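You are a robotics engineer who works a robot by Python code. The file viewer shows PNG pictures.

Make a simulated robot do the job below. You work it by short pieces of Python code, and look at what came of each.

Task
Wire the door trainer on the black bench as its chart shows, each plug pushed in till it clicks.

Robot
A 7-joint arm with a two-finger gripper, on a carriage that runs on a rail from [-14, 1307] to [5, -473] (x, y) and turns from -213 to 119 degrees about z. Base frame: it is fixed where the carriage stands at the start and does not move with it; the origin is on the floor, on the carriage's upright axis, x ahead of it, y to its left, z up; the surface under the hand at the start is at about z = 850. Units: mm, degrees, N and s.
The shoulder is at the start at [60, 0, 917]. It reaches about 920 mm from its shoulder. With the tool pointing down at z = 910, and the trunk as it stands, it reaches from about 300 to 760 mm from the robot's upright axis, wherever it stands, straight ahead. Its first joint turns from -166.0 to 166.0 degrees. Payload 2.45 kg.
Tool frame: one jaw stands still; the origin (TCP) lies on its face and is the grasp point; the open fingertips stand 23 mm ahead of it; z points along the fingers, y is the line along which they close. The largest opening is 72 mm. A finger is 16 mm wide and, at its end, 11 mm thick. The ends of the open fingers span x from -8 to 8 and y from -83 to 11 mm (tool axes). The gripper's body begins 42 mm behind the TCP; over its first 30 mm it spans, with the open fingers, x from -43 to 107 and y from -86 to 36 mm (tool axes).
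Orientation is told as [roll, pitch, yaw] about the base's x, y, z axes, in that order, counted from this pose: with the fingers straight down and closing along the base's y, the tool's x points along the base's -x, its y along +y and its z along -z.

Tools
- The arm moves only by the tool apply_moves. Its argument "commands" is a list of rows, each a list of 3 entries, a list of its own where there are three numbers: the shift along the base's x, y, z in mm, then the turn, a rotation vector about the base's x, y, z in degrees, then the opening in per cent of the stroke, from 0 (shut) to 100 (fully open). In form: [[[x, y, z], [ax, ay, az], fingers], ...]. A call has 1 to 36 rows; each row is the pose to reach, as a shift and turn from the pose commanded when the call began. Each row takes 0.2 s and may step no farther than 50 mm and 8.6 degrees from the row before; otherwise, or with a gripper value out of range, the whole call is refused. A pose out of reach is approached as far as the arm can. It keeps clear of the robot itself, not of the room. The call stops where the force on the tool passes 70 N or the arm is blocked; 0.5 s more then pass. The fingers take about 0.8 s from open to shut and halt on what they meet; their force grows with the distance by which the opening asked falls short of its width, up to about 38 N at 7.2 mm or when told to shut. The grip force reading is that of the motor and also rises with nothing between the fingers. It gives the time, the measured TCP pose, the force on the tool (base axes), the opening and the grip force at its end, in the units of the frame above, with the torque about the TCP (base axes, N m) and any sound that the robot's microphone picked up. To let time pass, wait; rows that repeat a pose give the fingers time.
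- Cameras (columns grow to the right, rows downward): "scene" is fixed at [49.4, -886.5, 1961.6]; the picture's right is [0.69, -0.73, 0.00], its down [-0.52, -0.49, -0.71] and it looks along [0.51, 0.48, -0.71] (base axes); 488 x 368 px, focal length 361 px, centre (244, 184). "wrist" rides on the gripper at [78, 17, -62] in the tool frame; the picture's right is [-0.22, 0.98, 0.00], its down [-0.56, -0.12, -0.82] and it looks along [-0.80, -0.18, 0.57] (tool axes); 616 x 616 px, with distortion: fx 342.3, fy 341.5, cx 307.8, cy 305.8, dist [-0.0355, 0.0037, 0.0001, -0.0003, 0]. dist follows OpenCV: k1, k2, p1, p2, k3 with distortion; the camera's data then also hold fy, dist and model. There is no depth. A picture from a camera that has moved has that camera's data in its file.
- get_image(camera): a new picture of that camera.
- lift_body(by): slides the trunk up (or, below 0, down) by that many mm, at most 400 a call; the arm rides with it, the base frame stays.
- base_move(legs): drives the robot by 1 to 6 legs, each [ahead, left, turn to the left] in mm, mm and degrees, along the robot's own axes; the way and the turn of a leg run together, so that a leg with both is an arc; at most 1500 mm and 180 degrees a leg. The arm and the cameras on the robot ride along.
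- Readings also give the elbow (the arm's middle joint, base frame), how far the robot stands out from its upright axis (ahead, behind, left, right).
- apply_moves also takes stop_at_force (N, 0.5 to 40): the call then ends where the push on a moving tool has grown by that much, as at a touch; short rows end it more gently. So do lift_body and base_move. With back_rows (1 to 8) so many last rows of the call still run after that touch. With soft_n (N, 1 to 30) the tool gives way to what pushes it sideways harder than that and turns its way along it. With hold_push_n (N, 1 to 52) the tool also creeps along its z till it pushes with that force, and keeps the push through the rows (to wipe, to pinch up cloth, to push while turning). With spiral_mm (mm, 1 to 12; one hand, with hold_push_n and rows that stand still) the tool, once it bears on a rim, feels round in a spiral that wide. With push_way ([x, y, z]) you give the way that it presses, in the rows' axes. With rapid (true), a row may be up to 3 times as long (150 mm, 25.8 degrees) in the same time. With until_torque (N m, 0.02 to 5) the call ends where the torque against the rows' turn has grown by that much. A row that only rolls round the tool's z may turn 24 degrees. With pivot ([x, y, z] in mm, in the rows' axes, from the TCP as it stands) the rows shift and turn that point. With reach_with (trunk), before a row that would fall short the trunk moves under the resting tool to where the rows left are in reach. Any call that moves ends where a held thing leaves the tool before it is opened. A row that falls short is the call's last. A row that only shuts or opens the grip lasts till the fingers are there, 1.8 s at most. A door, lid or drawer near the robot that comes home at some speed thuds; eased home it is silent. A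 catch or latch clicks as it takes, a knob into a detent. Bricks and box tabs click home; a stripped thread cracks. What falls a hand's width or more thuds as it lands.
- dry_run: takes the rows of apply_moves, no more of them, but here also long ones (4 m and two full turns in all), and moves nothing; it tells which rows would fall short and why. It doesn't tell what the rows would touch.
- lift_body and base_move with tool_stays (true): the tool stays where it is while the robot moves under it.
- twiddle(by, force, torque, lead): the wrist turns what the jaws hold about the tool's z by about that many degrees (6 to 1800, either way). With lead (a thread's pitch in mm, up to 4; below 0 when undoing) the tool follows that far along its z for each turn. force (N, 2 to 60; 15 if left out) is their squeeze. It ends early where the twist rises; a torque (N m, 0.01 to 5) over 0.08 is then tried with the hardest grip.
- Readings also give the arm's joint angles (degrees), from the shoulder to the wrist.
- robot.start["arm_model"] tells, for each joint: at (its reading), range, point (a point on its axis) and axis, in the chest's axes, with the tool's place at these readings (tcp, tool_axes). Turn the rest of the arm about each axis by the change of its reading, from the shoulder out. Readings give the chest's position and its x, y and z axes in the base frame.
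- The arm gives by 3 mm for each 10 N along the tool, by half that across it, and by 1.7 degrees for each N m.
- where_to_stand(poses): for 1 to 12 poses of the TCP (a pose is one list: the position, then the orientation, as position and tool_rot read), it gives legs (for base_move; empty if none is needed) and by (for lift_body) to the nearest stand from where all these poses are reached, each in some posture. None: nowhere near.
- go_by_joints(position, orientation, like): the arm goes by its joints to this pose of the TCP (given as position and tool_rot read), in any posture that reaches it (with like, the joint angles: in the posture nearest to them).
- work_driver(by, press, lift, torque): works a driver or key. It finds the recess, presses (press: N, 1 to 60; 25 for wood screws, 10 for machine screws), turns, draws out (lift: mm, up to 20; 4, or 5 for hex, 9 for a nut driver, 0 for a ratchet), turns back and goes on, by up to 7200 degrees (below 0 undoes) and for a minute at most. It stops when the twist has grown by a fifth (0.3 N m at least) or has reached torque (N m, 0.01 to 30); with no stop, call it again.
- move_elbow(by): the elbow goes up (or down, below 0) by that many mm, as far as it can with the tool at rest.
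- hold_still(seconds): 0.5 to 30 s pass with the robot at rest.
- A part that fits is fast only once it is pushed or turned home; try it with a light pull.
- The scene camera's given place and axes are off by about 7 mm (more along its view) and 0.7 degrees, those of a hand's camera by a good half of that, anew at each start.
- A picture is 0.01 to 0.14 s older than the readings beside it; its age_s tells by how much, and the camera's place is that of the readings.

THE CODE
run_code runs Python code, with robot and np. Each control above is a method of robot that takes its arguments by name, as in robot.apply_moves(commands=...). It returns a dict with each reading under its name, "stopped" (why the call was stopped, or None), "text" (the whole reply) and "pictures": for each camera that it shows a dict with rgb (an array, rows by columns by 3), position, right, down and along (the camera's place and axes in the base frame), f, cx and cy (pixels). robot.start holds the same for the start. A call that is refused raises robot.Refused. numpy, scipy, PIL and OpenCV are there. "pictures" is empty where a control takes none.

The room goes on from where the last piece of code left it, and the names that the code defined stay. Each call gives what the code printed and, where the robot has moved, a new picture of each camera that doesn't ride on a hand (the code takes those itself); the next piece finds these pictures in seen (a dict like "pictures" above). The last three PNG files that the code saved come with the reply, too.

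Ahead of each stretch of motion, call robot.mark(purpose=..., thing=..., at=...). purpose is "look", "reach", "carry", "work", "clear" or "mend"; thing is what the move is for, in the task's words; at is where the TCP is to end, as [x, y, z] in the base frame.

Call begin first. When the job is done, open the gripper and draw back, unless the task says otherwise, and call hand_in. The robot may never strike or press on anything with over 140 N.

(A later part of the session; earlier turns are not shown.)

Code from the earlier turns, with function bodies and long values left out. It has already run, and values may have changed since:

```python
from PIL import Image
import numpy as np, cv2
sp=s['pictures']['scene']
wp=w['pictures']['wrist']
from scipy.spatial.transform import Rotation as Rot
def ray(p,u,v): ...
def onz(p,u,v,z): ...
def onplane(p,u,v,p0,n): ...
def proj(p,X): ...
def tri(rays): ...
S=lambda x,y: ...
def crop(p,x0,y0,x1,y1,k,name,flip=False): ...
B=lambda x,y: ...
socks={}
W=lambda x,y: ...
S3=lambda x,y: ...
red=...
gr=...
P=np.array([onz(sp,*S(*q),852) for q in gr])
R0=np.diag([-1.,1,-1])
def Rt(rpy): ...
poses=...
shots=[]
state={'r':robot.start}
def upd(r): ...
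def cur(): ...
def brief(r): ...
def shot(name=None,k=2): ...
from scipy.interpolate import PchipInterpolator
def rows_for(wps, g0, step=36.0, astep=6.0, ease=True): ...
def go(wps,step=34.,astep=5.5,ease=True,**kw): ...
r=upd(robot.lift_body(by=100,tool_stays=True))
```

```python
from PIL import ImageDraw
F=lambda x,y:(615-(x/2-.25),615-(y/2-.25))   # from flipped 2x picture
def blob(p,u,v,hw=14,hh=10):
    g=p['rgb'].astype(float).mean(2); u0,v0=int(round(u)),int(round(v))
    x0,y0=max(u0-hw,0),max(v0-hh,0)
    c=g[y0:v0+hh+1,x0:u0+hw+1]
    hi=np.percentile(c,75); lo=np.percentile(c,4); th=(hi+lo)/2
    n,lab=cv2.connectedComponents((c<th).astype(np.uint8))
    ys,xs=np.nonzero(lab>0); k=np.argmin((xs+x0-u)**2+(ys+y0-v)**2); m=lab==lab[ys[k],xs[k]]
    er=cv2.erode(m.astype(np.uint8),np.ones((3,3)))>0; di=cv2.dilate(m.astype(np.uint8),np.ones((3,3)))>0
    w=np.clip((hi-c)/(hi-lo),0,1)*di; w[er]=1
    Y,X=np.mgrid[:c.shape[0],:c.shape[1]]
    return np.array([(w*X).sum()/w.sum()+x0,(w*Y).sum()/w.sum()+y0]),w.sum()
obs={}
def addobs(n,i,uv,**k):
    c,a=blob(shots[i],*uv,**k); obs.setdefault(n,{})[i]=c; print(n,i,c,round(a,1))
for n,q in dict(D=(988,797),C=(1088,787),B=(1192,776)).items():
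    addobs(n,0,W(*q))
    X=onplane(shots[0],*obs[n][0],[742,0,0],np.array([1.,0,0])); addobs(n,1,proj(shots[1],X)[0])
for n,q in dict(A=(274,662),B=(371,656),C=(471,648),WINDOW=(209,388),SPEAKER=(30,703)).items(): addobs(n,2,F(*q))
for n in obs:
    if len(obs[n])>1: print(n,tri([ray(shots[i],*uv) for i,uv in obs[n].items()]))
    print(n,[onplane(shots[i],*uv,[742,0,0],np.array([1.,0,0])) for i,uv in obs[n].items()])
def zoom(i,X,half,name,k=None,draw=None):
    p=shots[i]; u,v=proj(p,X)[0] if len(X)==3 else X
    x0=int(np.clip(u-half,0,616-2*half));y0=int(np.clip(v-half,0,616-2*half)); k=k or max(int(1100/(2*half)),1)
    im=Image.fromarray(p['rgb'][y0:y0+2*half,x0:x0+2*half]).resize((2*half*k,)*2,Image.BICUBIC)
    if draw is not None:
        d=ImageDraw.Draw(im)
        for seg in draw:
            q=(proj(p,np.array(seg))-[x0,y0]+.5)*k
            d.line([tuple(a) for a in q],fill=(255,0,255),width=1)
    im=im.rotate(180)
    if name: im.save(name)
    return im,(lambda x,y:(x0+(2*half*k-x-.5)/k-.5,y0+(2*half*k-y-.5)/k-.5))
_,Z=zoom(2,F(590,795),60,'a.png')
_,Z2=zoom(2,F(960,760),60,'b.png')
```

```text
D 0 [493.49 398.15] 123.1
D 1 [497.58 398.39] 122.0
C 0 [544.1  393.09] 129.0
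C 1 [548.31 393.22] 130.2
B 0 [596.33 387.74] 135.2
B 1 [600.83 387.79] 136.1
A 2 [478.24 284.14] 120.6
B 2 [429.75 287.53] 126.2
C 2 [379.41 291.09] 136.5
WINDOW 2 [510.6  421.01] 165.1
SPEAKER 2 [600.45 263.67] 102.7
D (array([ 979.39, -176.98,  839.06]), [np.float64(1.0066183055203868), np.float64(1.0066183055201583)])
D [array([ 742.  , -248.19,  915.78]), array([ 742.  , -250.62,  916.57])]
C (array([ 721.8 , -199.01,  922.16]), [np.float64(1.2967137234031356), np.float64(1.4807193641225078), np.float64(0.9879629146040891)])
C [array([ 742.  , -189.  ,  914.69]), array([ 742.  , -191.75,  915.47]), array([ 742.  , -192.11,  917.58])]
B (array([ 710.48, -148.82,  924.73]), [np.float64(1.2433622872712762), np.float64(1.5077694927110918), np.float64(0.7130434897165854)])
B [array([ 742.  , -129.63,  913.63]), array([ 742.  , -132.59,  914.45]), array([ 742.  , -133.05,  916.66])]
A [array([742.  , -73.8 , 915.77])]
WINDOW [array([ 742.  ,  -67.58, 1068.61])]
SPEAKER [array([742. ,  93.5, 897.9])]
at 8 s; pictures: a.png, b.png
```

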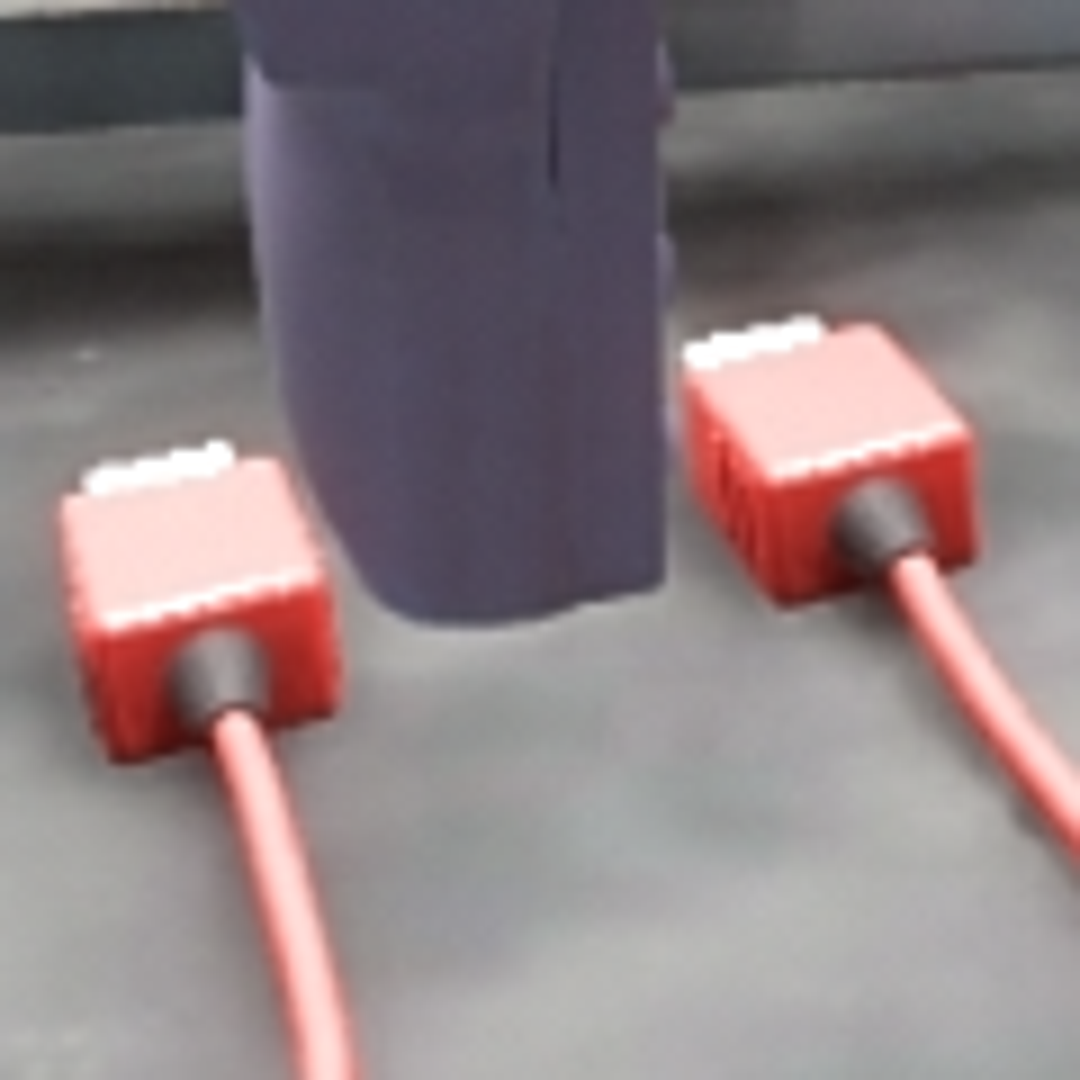

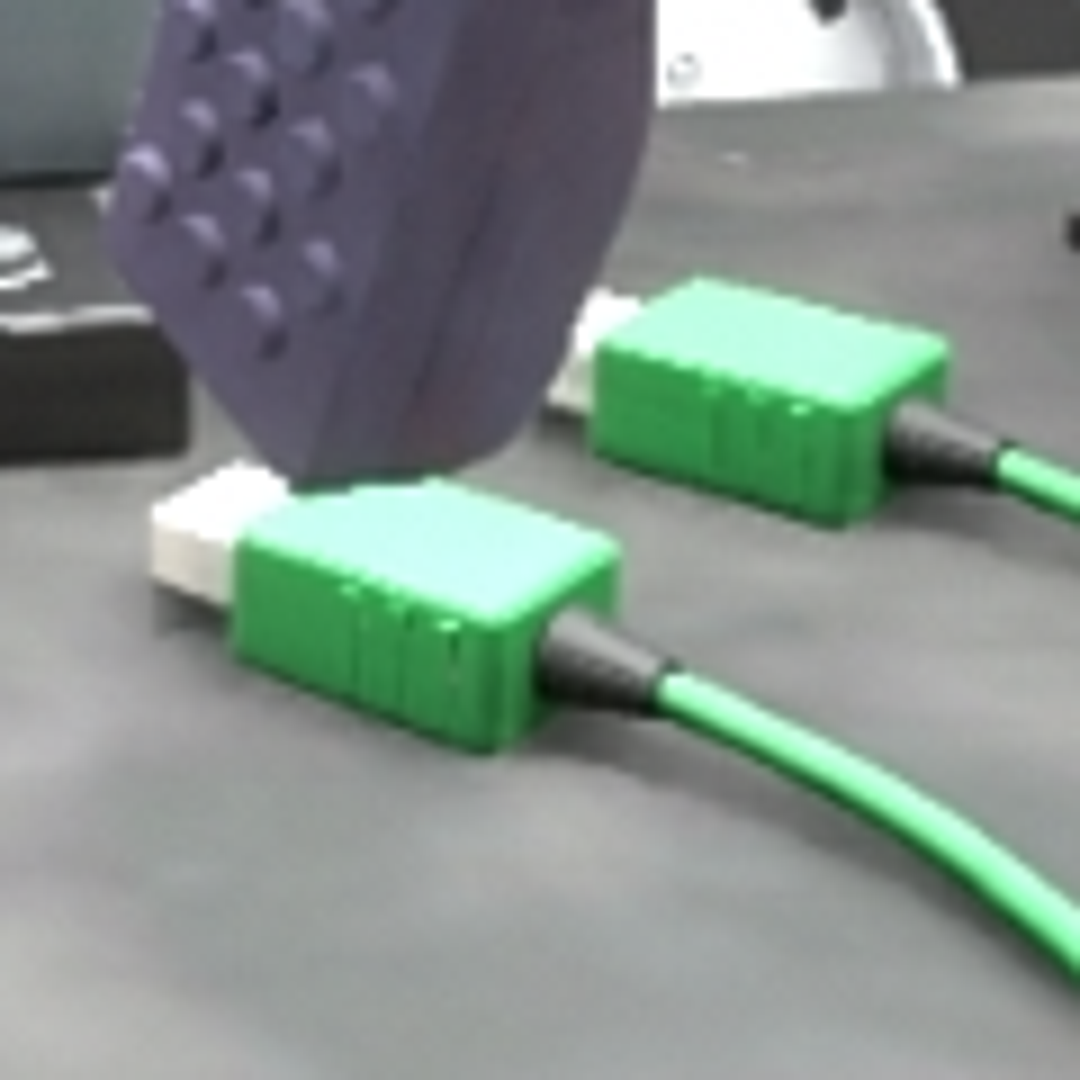

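```python
from scipy.optimize import least_squares
from scipy.ndimage import map_coordinates
from scipy.spatial import ConvexHull
def chroma(p,col):
    a=p['rgb'].astype(float); r,g,b=a[...,0],a[...,1],a[...,2]
    return {'r':r-(g+b)/2,'g':g-r,'b':b-r,'y':(r+g)/2-b}[col]
_d=np.array([[np.cos(a)*np.cos(e),np.sin(a)*np.cos(e),np.sin(e)] for a in np.radians([0,45,90]) for e in np.radians([0,45])]+[[0,0,1]])
def boxpts(dim,rr=1.5):
    h=np.array(dim)/2-rr
    return np.array([(h+rr*d)*[sx,sy,sz] for sx in(-1,1) for sy in(-1,1) for sz in(-1,1) for d in _d])
def hull2(p,c,R,dim):
    q=proj(p,boxpts(dim)@R.T+c); return q[ConvexHull(q).vertices]
def sdist(H,pts):
    e=np.roll(H,-1,0)-H; n=np.c_[e[:,1],-e[:,0]]; n/=np.linalg.norm(n,axis=1)[:,None]+1e-12
    return ((pts[:,None,:]-H[None])*n[None]).sum(2).max(1)
def edgepts(p,col,c,R,dim,rng=4.,excl=None):
    H=hull2(p,c,R,dim); C=chroma(p,col); out=[]
    boot=proj(p,np.array([[-dim[0]/2-t,0,0] for t in np.arange(0,40,1.5)])@R.T+c)
    sc=p['f']/((c-p['position'])@p['along'])
    a=p['rgb'].astype(float)
    for i in range(len(H)):
        A,Bq=H[i],H[(i+1)%len(H)]; L=np.linalg.norm(Bq-A)
        if L<4: continue
        t=(Bq-A)/L; n=np.array([t[1],-t[0]])
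        for s in np.arange(1,L-.5,1.):
            q=A+t*s
            if not(6<q[0]<609 and 6<q[1]<609): continue
            if np.linalg.norm(boot-q,axis=1).min()<5*sc: continue
            if excl is not None and excl(q): continue
            ss=np.arange(-rng,rng+.01,.25); xy=q+ss[:,None]*n
            v=map_coordinates(C,[xy[:,1],xy[:,0]],order=1)
            lo=np.median(v[-4:]); 
            if v.max()-lo<30 or lo>25: continue
            k=np.nonzero(v>lo+min(22,.4*(v.max()-lo)))[0].max()
            hi=v[max(k-8,0):k+1].max(); th=(hi+lo)/2
            k=np.nonzero(v>th)[0].max()
            if k>=len(v)-1: continue
            o=np.clip(xy[-1],0,615).round().astype(int); px=a[o[1],o[0]]
            if px[2]-px[1]>12 and px[0]>=px[1] and px.mean()<125 and excl is None: continue  # finger
            out.append(q+n*(ss[k]+.25*(v[k]-th)/(v[k]-v[k+1])))
    return np.array(out).reshape(-1,2)
def Rz(a): return Rot.from_euler('z',a,degrees=True).as_matrix()
DIM=np.array([34,24,16.]); ZT=850.
def fitplug(col,x0,ids,freez=False,freedim=False,rngs=(7,5,3,3)):
    v=np.r_[x0[0],x0[1],x0[2],ZT,DIM]
    free=[0,1,2]+([3] if freez else [])+([4,5,6] if freedim else [])
    un=lambda v:(np.array([v[0],v[1],v[3]+v[6]/2]),Rz(v[2]),v[4:7])
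    for rng in rngs:
        E={i:edgepts(shots[i],col,*un(v),rng=rng*max(1,250/np.linalg.norm(un(v)[0]-shots[i]['position']))) for i in ids}
        def res(w):
            u=v.copy();u[free]=w
            return np.concatenate([sdist(hull2(shots[i],*un(u)),E[i]) for i in ids if len(E[i])])
        s=least_squares(res,v[free],loss='soft_l1',f_scale=.5,diff_step=None,x_scale=1.); v[free]=s.x
    print(col,v,'rms',np.sqrt(np.mean(s.fun**2)).round(2),[len(E[i]) for i in ids]); return v
def boxsegs(c,R,dim):
    h=np.array(dim)/2; out=[]
    for ax in range(3):
        o=[k for k in range(3) if k!=ax]
        for s1 in(-1,1):
            for s2 in(-1,1):
                a=np.zeros(3);a[o[0]]=s1;a[o[1]]=s2;b=a.copy();a[ax]=-1;b[ax]=1
                out.append([R@(a*h)+c,R@(b*h)+c])
    return out
def showplug(i,v,name=None,half=45):
    c=np.array([v[0],v[1],v[3]+v[6]/2]); return zoom(i,c,half,name,draw=boxsegs(c,Rz(v[2]),v[4:7]))[0]
P={}
for n,q,yw in (('r1',(516,810),22),('r2',(657,778),21),('g1',(936,777),40),('g2',(1013,730),40),('b1',(168,850),10),('b2',(318,835),10)):
    c=onz(shots[2],*F(*q),858); print(n,c)
    P[n]=fitplug(n[0],[c[0],c[1],yw],[2],freedim=n in('g1','g2','b1'))
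fitplug('r',P['r1'],[1,2],freez=True,freedim=True)
fitplug('r',P['r2'],[1,2],freez=True,freedim=True)
def tile(ims,name,sz=600):
    im=Image.new('RGB',(sz*min(len(ims),3),sz*((len(ims)+2)//3)))
    for k,a in enumerate(ims): im.paste(a.resize((sz,sz),Image.LANCZOS),(sz*(k%3),sz*(k//3)))
    im.save(name)
tile([showplug(2,P[n],half=35) for n in P],'a.png')
print(state['r']['text'])
```

```text
r1 [ 667.84 -226.84  858.  ]
r [ 667.84 -226.1    23.01  850.     34.     24.     16.  ] rms 0.51 [60]
r2 [ 695.34 -292.43  858.  ]
r [ 694.49 -291.4    20.46  850.     34.     24.     16.  ] rms 0.77 [58]
g1 [ 684.78 -423.47  858.  ]
g [ 687.16 -424.28   40.57  850.     29.4    26.5    16.11] rms 0.44 [94]
g2 [ 733.64 -481.33  858.  ]
g [ 733.65 -480.85   40.99  850.     30.11   26.43   16.73] rms 0.22 [85]
b1 [639.1  -70.36 858.  ]
b [638.11 -71.62   6.82 850.    27.61  24.48  16.57] rms 0.42 [94]
b2 [ 649.74 -137.94  858.  ]
b [ 650.39 -138.21   12.35  850.     34.     24.     16.  ] rms 0.87 [94]
r [ 672.85 -224.89   20.71  844.87   28.12   26.05   17.16] rms 0.55 [71, 68]
r [ 695.09 -292.14   22.33  847.4    25.88   25.38   17.91] rms 0.56 [62, 62]
time_s: 8.1
position: [479.4, -299.1, 986.9]
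tool_rot: [-0.1, -21.9, 16.1]
contact_force: [0.1, -0.1, 0.1]
ft_torque: [0.0, -0.03, 0.02]
finger_gap: 50.2
gripper_force: 0.1
joint angles: [52.6, 20.9, 35.2, 125.2, -2.0, 22.8, -46.4]
elbow: [182.7, -287.8, 1384.9]
joints allow a turn about the tool's z of: [350.0, -180.0]
trunk travel left (down, up): [-500.0, 90.0]
robot x, y, heading: [3.4, -164.9, -0.2]
stands out: [511.0, 228.0, 1681.0, 522.0]
chest position: [1.4, -162.2, 1015.6]
chest axes: [[1.0, -0.0031, 0.0], [0.0031, 1.0, 0.0], [0.0, 0.0, 1.0]]
at 8 s; pictures: a.png
```

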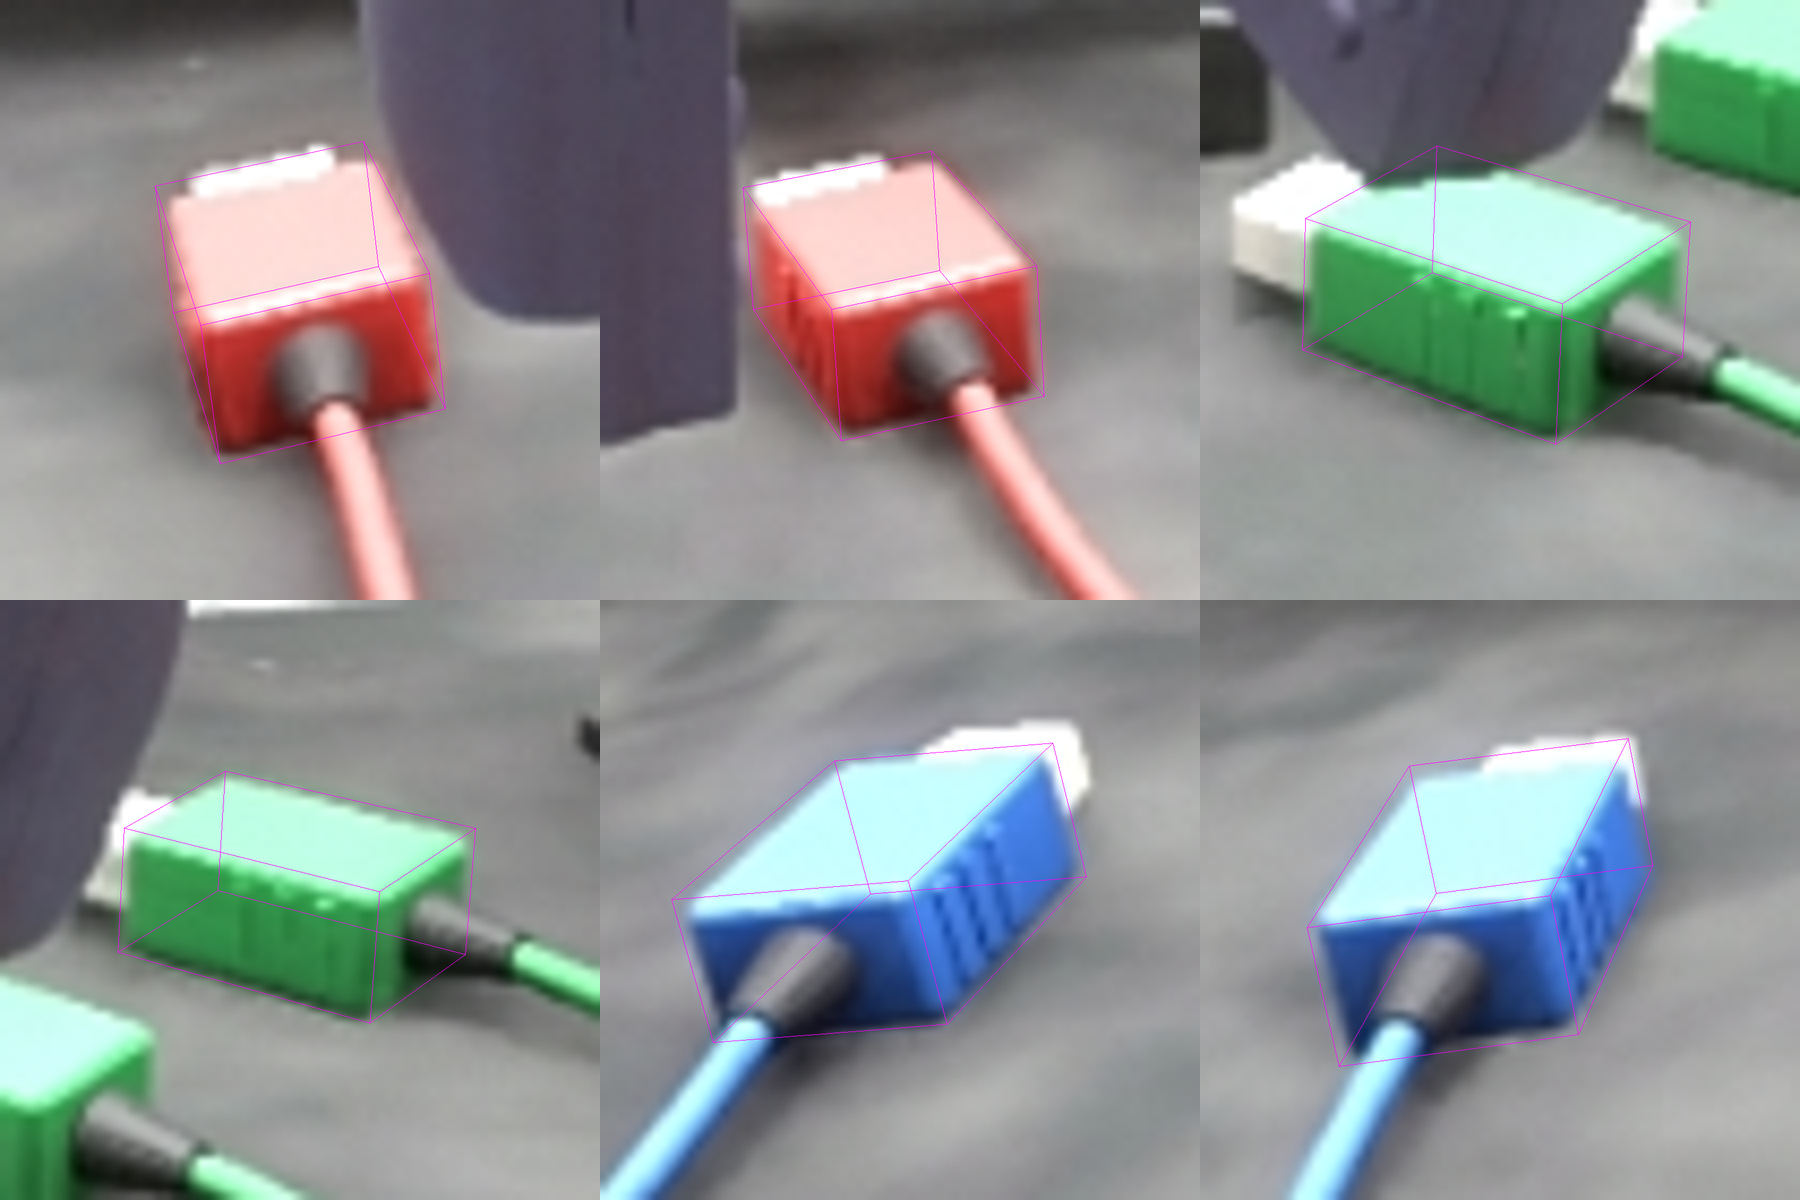

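```python
DIM=np.array([30,24,16.])
TILT=-30
def grasp_pose(v,side=2.5,back=8,h=26):
    return np.array([v[0],v[1],0])+Rz(v[2])@[-back,12+side,0]+[0,0,ZT+h]
v=np.array([668,-226,22.]); G=grasp_pose(v)
pre=G+Rz(22)@[-40,3,42]
robot.mark(purpose='reach',thing='red plug',at=G.round(0).tolist())
go([(pre,[0,TILT,22],58)]); print(pre)
p=shot('w.png')
```

```text
7 rows
{'time_s': 10.2, 'stopped': None, 'position': [616.8, -227.0, 917.9], 'tool_rot': [0.1, -30.0, 21.9], 'contact_force': [-0.2, -0.5, 0.0], 'ft_torque': [0.01, 0.03, 0.0], 'finger_gap': 41.4, 'gripper_force': 0.1, 'joint angles': [32.1, 39.1, 28.0, 110.1, -3.5, 10.6, -37.6]}
  >> ["joints allow a turn about the tool's z of: [290.0, -190.0]"]
[ 616.94 -227.76  918.  ]
shot 3
at 10 s; pictures: scene, w.png
```

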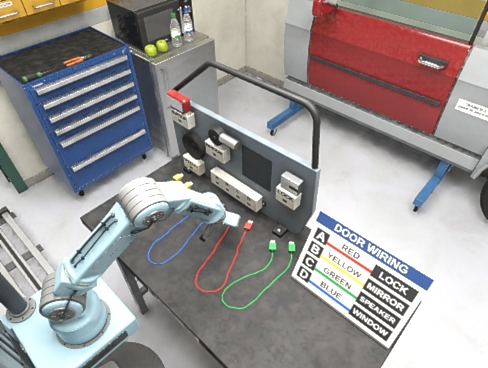

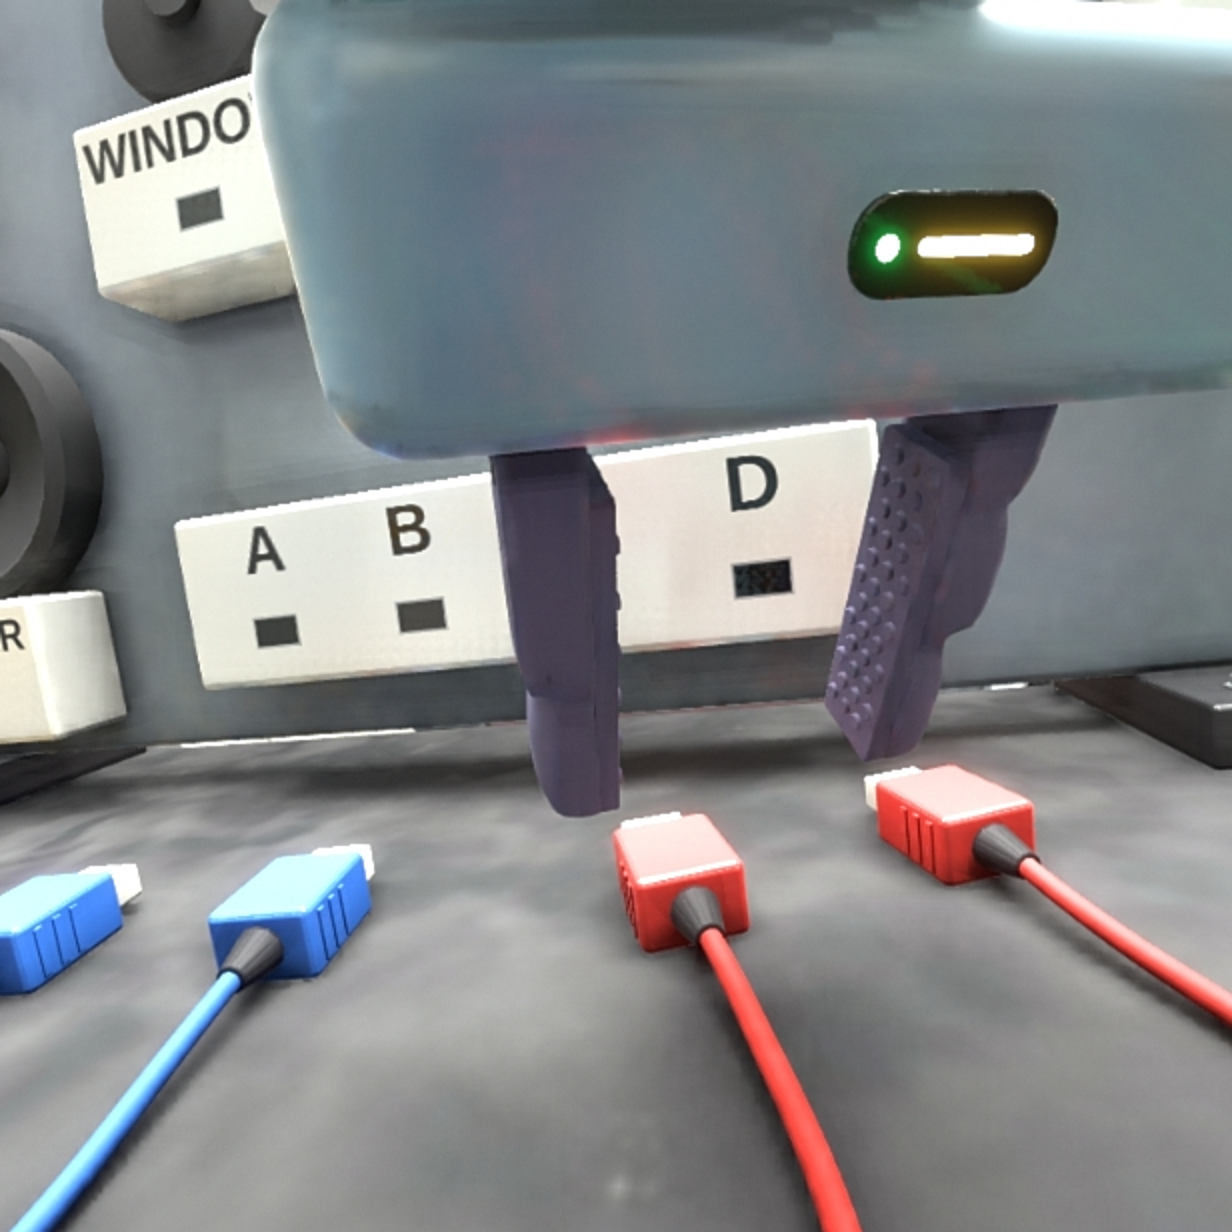

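```python
for n,q in dict(A=(277,632),B=(421,615),D=(762,578),WINDOW=(200,208)).items(): addobs(n,3,F(*q),hw=24,hh=17)
for n in obs:
    ids=[i for i in obs[n] if i>0]
    if len(ids)>1: print(n,tri([ray(shots[i],*obs[n][i]) for i in ids]))
for n in('r1','r2','b2'):
    fitplug(n[0],P[n],[2,3],freez=True,freedim=True)
for i in range(4):
    p=shots[i]; print(p['R'].T@(p['position']-p['tcp']),p['R'].T@p['right']*100,p['R'].T@p['along']*100)
def T2W(i,X): return np.array(X,float)@shots[i]['R'].T+shots[i]['tcp']
def fsegs(i,gap):
    s=[]
    for y in(0,-gap):
        s.append(T2W(i,[[8,y,-20],[8,y,23],[-8,y,23],[-8,y,-20]]))
    return s
gaps={0:71.7,2:50.2,3:41.4}
ims=[];Zs=[]
for i in gaps:
    im,z=zoom(i,T2W(i,[0,-gaps[i],20]),30,None,k=10,draw=fsegs(i,gaps[i]));ims.append(im);Zs.append(z)
im,z=zoom(3,T2W(3,[0,3,20]),30,None,k=10,draw=fsegs(3,41.4));ims.append(im);Zs.append(z)
im,z=zoom(3,obs['D'][3],30,None,k=10);ims.append(im)
im,z=zoom(3,obs['B'][3],30,None,k=10);ims.append(im)
tile(ims,'a.png')
```

```text
A 3 [477.04 299.74] 297.6
B 3 [404.7  307.66] 351.6
D 3 [234.07 326.19] 463.7
WINDOW 3 [515.56 511.  ] 346.4
D (array([ 737.05, -251.92,  918.46]), [np.float64(0.36794535688977154), np.float64(0.36794535688982416)])
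C (array([ 733.12, -195.31,  919.18]), [np.float64(0.8762725050279723), np.float64(0.8762725050282012)])
B (array([ 733.93, -137.24,  917.94]), [np.float64(0.8083426213280166), np.float64(0.963351578701951), np.float64(0.2871465113332384)])
A (array([738.86, -76.12, 916.79]), [np.float64(0.25238903745144003), np.float64(0.2523890374514416)])
WINDOW (array([ 736.93,  -71.54, 1067.93]), [np.float64(0.4754178176817036), np.float64(0.47541781768160996)])
r [ 673.01 -224.9    20.75  844.82   29.72   25.22   18.58] rms 0.37 [55, 142]
r [ 695.48 -291.96   20.59  847.43   30.47   24.29   18.14] rms 0.48 [71, 139]
b [ 653.07 -136.17    6.89  847.42   28.92   24.09   16.99] rms 0.52 [89, 181]
[ 78.4  18.6 -62.3] [-21.67  97.62   0.07] [-79.92 -17.79  57.41]
[ 78.    17.99 -62.8 ] [-21.71  97.63   0.05] [-79.98 -17.82  57.3 ]
[ 77.47  17.83 -61.89] [-21.61  97.64  -0.01] [-80.1  -17.73  57.18]
[ 77.95  16.15 -61.14] [-21.68  97.62  -0.05] [-79.96 -17.74  57.37]
at 10 s; pictures: a.png
```

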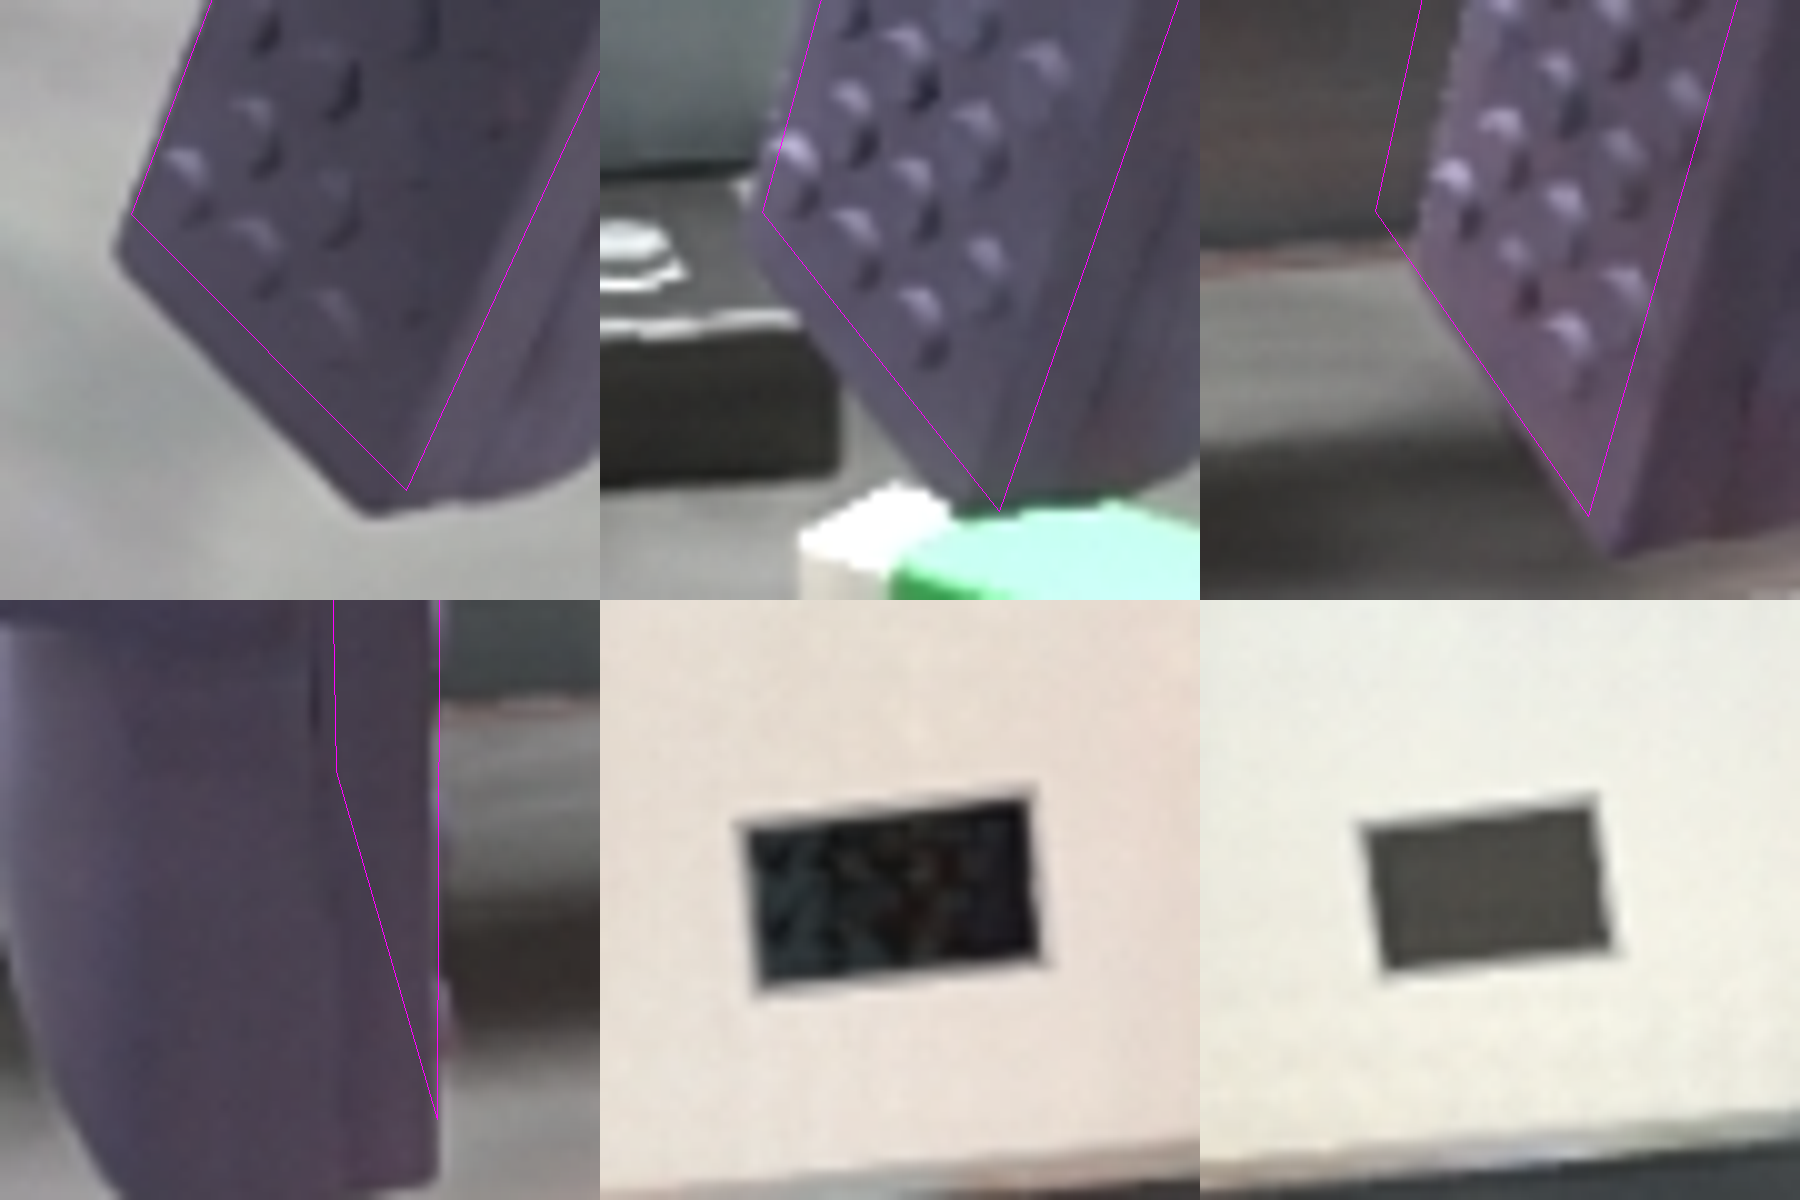

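```python
q=robot.get_image(camera='wrist')['pictures']['wrist']; print(q['position'],shots[3]['position'],q['along'],shots[3]['along'])
for p in shots:
    p['pos0']=np.array(p['position']); p['Rc0']=np.c_[p['right'],p['down'],p['along']]
Rtc0=Rot.from_matrix(np.mean([p['R'].T@p['Rc0'] for p in shots],0)).as_matrix(); t0=np.array([78,17.3,-62.])
def toolcam(he):
    R=Rot.from_rotvec(he[3:],degrees=True).as_matrix()@Rtc0
    p=dict(shots[0]); p.update(position=t0+he[:3],right=R[:,0],down=R[:,1],along=R[:,2]); return p
fo=[([-8,-71.7,23],Zs[0](113,255)),([8,-71.7,23],Zs[0](368,520)),([-8,-50.2,23],Zs[1](145,237)),([-8,-41.4,23],Zs[2](212,234)),([8,-41.4,23],Zs[2](417,560)),([8,0,23],Zs[3](438,585))]
def fres(he,e):
    out=[]
    for X,uv in fo:
        X=np.array(X,float); X=X+[np.sign(X[0])*e[0],e[1]*(1 if X[1]==0 else -1),e[2]]
        out.append((proj(toolcam(he),X)[0]-uv)/.6)
    return np.r_[np.concatenate(out),he[:3]/2.5,he[3:]/.25,e/.35]
s=least_squares(lambda w:fres(w[:6],w[6:]),np.zeros(9)); print(s.x,s.fun[:12]*.6); HE=s.x[:6]
def setpose(p,he,d=np.zeros(6)):
    # tool pose from the mean of both readings, then the fitted mount
    Rtool=Rot.from_matrix((p['R']+p['Rc0']@Rtc0.T)/2).as_matrix()
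    T=(p['tcp']+p['pos0']-Rtool@t0)/2+d[:3]; Rtool=Rot.from_rotvec(d[3:],degrees=True).as_matrix()@Rtool
    R=Rtool@Rot.from_rotvec(he[3:],degrees=True).as_matrix()@Rtc0
    p.update(position=T+Rtool@(t0+he[:3]),right=R[:,0],down=R[:,1],along=R[:,2],T=T,Rtool=Rtool)
for p in shots: setpose(p,HE); print(p['T'],p['tcp'])
for n in obs:
    ids=[i for i in obs[n] if i>0]
    if len(ids)>1: print(n,tri([ray(shots[i],*obs[n][i]) for i in ids]))
ims=[]
for n in('r1','r2','b2'):
    v=fitplug(n[0],P[n],[2,3],freez=True,freedim=True)
    v=fitplug(n[0],v,[3],freedim=True); ims.append(showplug(3,v,half=55))
tile(ims,'a.png')
```

```text
[ 519.8 -248.7  931.9] [ 519.8 -248.7  931.9] [ 0.97  0.2  -0.1 ] [ 0.97  0.2  -0.1 ]
[-0.11  0.05 -2.11 -0.13  0.1   0.25 -0.05  0.87  0.04] [ 0.31  0.58 -1.22 -0.43  0.22  0.63  0.87 -2.15  0.13  0.2  -0.23  1.06]
[ 370.08 -402.55 1000.63] [ 370.3 -403.2 1000.5]
[ 370.   -406.87  999.5 ] [ 370.  -407.2  999.1]
[ 479.59 -298.76  986.99] [ 479.4 -299.1  986.9]
[ 617.23 -227.44  917.53] [ 616.8 -227.   917.9]
D (array([ 739.58, -252.78,  919.43]), [np.float64(0.9150152827074474), np.float64(0.915015282707426)])
C (array([ 742.85, -193.28,  917.44]), [np.float64(0.7126727741706207), np.float64(0.7126727741707871)])
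B (array([ 732.96, -138.86,  919.69]), [np.float64(1.239482056997635), np.float64(0.5447632147767938), np.float64(0.841434192336098)])
A (array([733.24, -80.62, 919.41]), [np.float64(0.04851502017925935), np.float64(0.048515020179163454)])
WINDOW (array([ 734.53,  -74.58, 1068.83]), [np.float64(0.012047485427635), np.float64(0.012047485427614982)])
r [ 678.48 -223.95   20.55  842.66   30.69   26.36   19.36] rms 0.29 [57, 143]
r [ 686.98 -222.17   16.33  850.     33.9    29.76    7.43] rms 0.5 [79]
r [ 696.38 -292.73   20.15  847.86   31.09   24.59   18.36] rms 0.3 [56, 140]
r [ 691.92 -291.61   20.05  850.     30.5    23.89   17.93] rms 0.16 [139]
b [ 646.64 -140.58    6.15  852.83   27.66   23.24   16.42] rms 0.57 [86, 182]
b [ 651.43 -136.72    7.76  850.     29.77   23.59   17.14] rms 0.51 [172]
at 10 s; pictures: a.png
```

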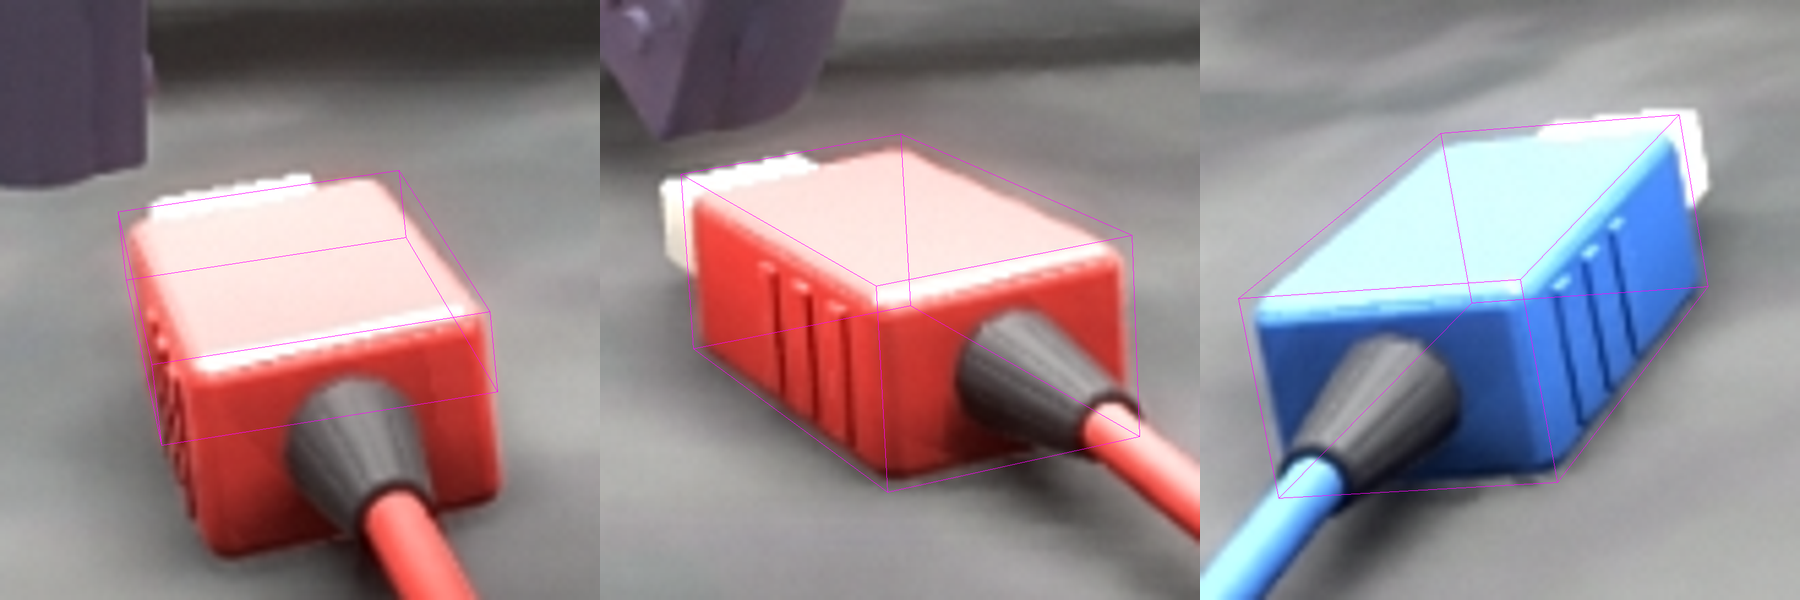

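```python
DIM=np.array([30,24,18.])
ims=[]
for n in('r1','r2','b2'):
    fitplug(n[0],P[n],[3],freez=True)
    v=fitplug(n[0],P[n],[3]); P[n]=v; ims.append(showplug(3,v,half=55))
for n in('g1','g2','b1'):
    v=fitplug(n[0],P[n],[2]); P[n]=v; ims.append(showplug(2,v,half=35))
tile(ims,'a.png')
```

```text
r [ 665.24 -225.85   20.12  850.6    30.     24.     18.  ] rms 0.27 [145]
r [ 666.19 -225.73   20.48  850.     30.     24.     18.  ] rms 0.3 [143]
r [ 691.8  -291.63   20.58  850.     30.     24.     18.  ] rms 0.19 [141]
r [ 691.79 -291.63   20.58  850.     30.     24.     18.  ] rms 0.19 [141]
b [ 655.02 -133.61    6.78  847.45   30.     24.     18.  ] rms 0.53 [172]
b [ 651.12 -137.11   10.29  850.     30.     24.     18.  ] rms 0.91 [173]
g [ 684.69 -424.92   38.22  850.     30.     24.     18.  ] rms 0.66 [92]
g [ 730.5  -481.47   37.51  850.     30.     24.     18.  ] rms 0.33 [87]
b [639.46 -70.88  10.29 850.    30.    24.    18.  ] rms 0.79 [99]
at 10 s; pictures: a.png
```

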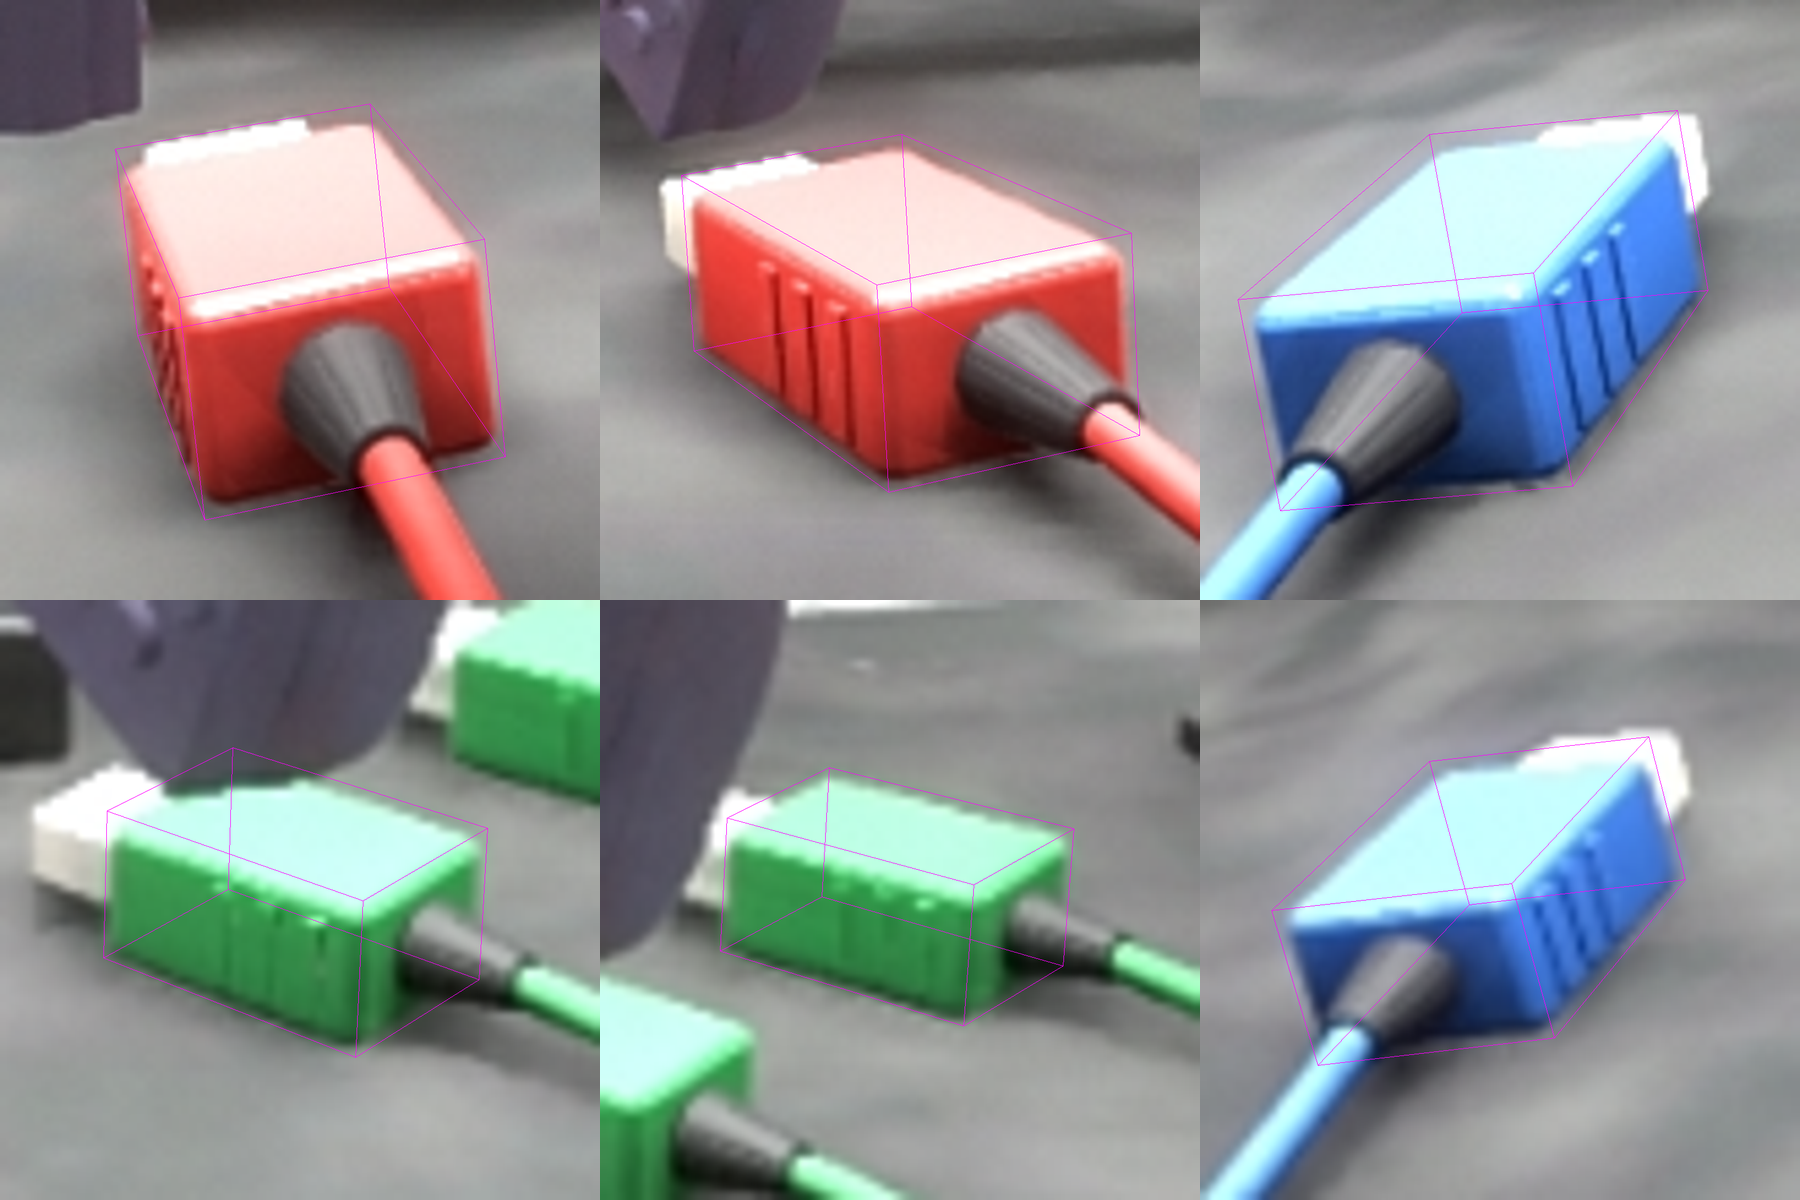

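```python
state['T']=shots[3]['T'];state['Rt']=shots[3]['Rtool']; state['cmd']=state['T'].copy(); state['cmdR']=state['Rt'].copy()
def upd(r):
    state['r']=r; state['T']=np.array(r['position'],float); state['Rt']=Rt(r['tool_rot']); return r
def cur(): return state['T'],state['Rt']
def shot(name=None,k=2):
    p=robot.get_image(camera='wrist')['pictures']['wrist']; r=state['r']
    p['tcp']=np.array(r['position'],float);p['R']=Rt(r['tool_rot'])
    p['pos0']=np.array(p['position']); p['Rc0']=np.c_[p['right'],p['down'],p['along']]
    p['cmd']=state['cmd'].copy(); p['cmdR']=state['cmdR'].copy(); p['gap']=r['finger_gap']
    setpose(p,HE); shots.append(p); state['T']=p['T'];state['Rt']=p['Rtool']
    if name: Image.fromarray(p['rgb']).resize((616*k,616*k),Image.BICUBIC).rotate(180).save(name)
    print('shot',len(shots)-1,'tcp',p['tcp'],'bycam',p['pos0']-p['Rtool']@t0,'cmd',p['cmd']); return p
def run(rows,**kw):
    r=upd(robot.apply_moves(commands=rows,**kw)); state['g']=rows[-1][2]
    state['cmd']=state['cmd']+rows[-1][0]; state['cmdR']=Rot.from_rotvec(rows[-1][1],degrees=True).as_matrix()@state['cmdR']
    if r['stopped'] or 'hold_push_n' in kw: state['cmd']=state['T'].copy(); state['cmdR']=state['Rt'].copy()
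    print(len(rows),'rows'); brief(r); return r
def go(wps,step=34.,astep=5.5,ease=True,extra=None,**kw):
    rows=rows_for(wps,state['g'],step,astep,ease)
    for g in (extra or []): rows.append([rows[-1][0],rows[-1][1],g])
    return run(rows,**kw)
v=P['r1']; G=grasp_pose(v,side=2.5,back=8,h=25.5); print(G)
go([(G+Rz(v[2])@[-9,1,18],[0,TILT,v[2]],52),(G,[0,TILT,v[2]],48)],step=15,stop_at_force=5)
p=shot('w.png')
```

```text
[ 653.63 -214.94  875.5 ]
6 rows
{'time_s': 13.2, 'stopped': None, 'position': [653.2, -216.7, 873.8], 'tool_rot': [-0.1, -30.2, 20.5], 'contact_force': [-0.1, -0.2, -0.3], 'ft_torque': [-0.02, -0.02, 0.02], 'finger_gap': 34.0, 'gripper_force': 0.1, 'joint angles': [25.2, 45.6, 22.7, 104.1, -2.7, 7.6, -34.4]}
  >> ["joints allow a turn about the tool's z of: [280.0, -200.0]"]
shot 4 tcp [ 653.2 -216.7  873.8] bycam [ 652.82 -216.38  874.64] cmd [ 653.63 -214.95  875.5 ]
at 13 s; pictures: scene, w.png
```

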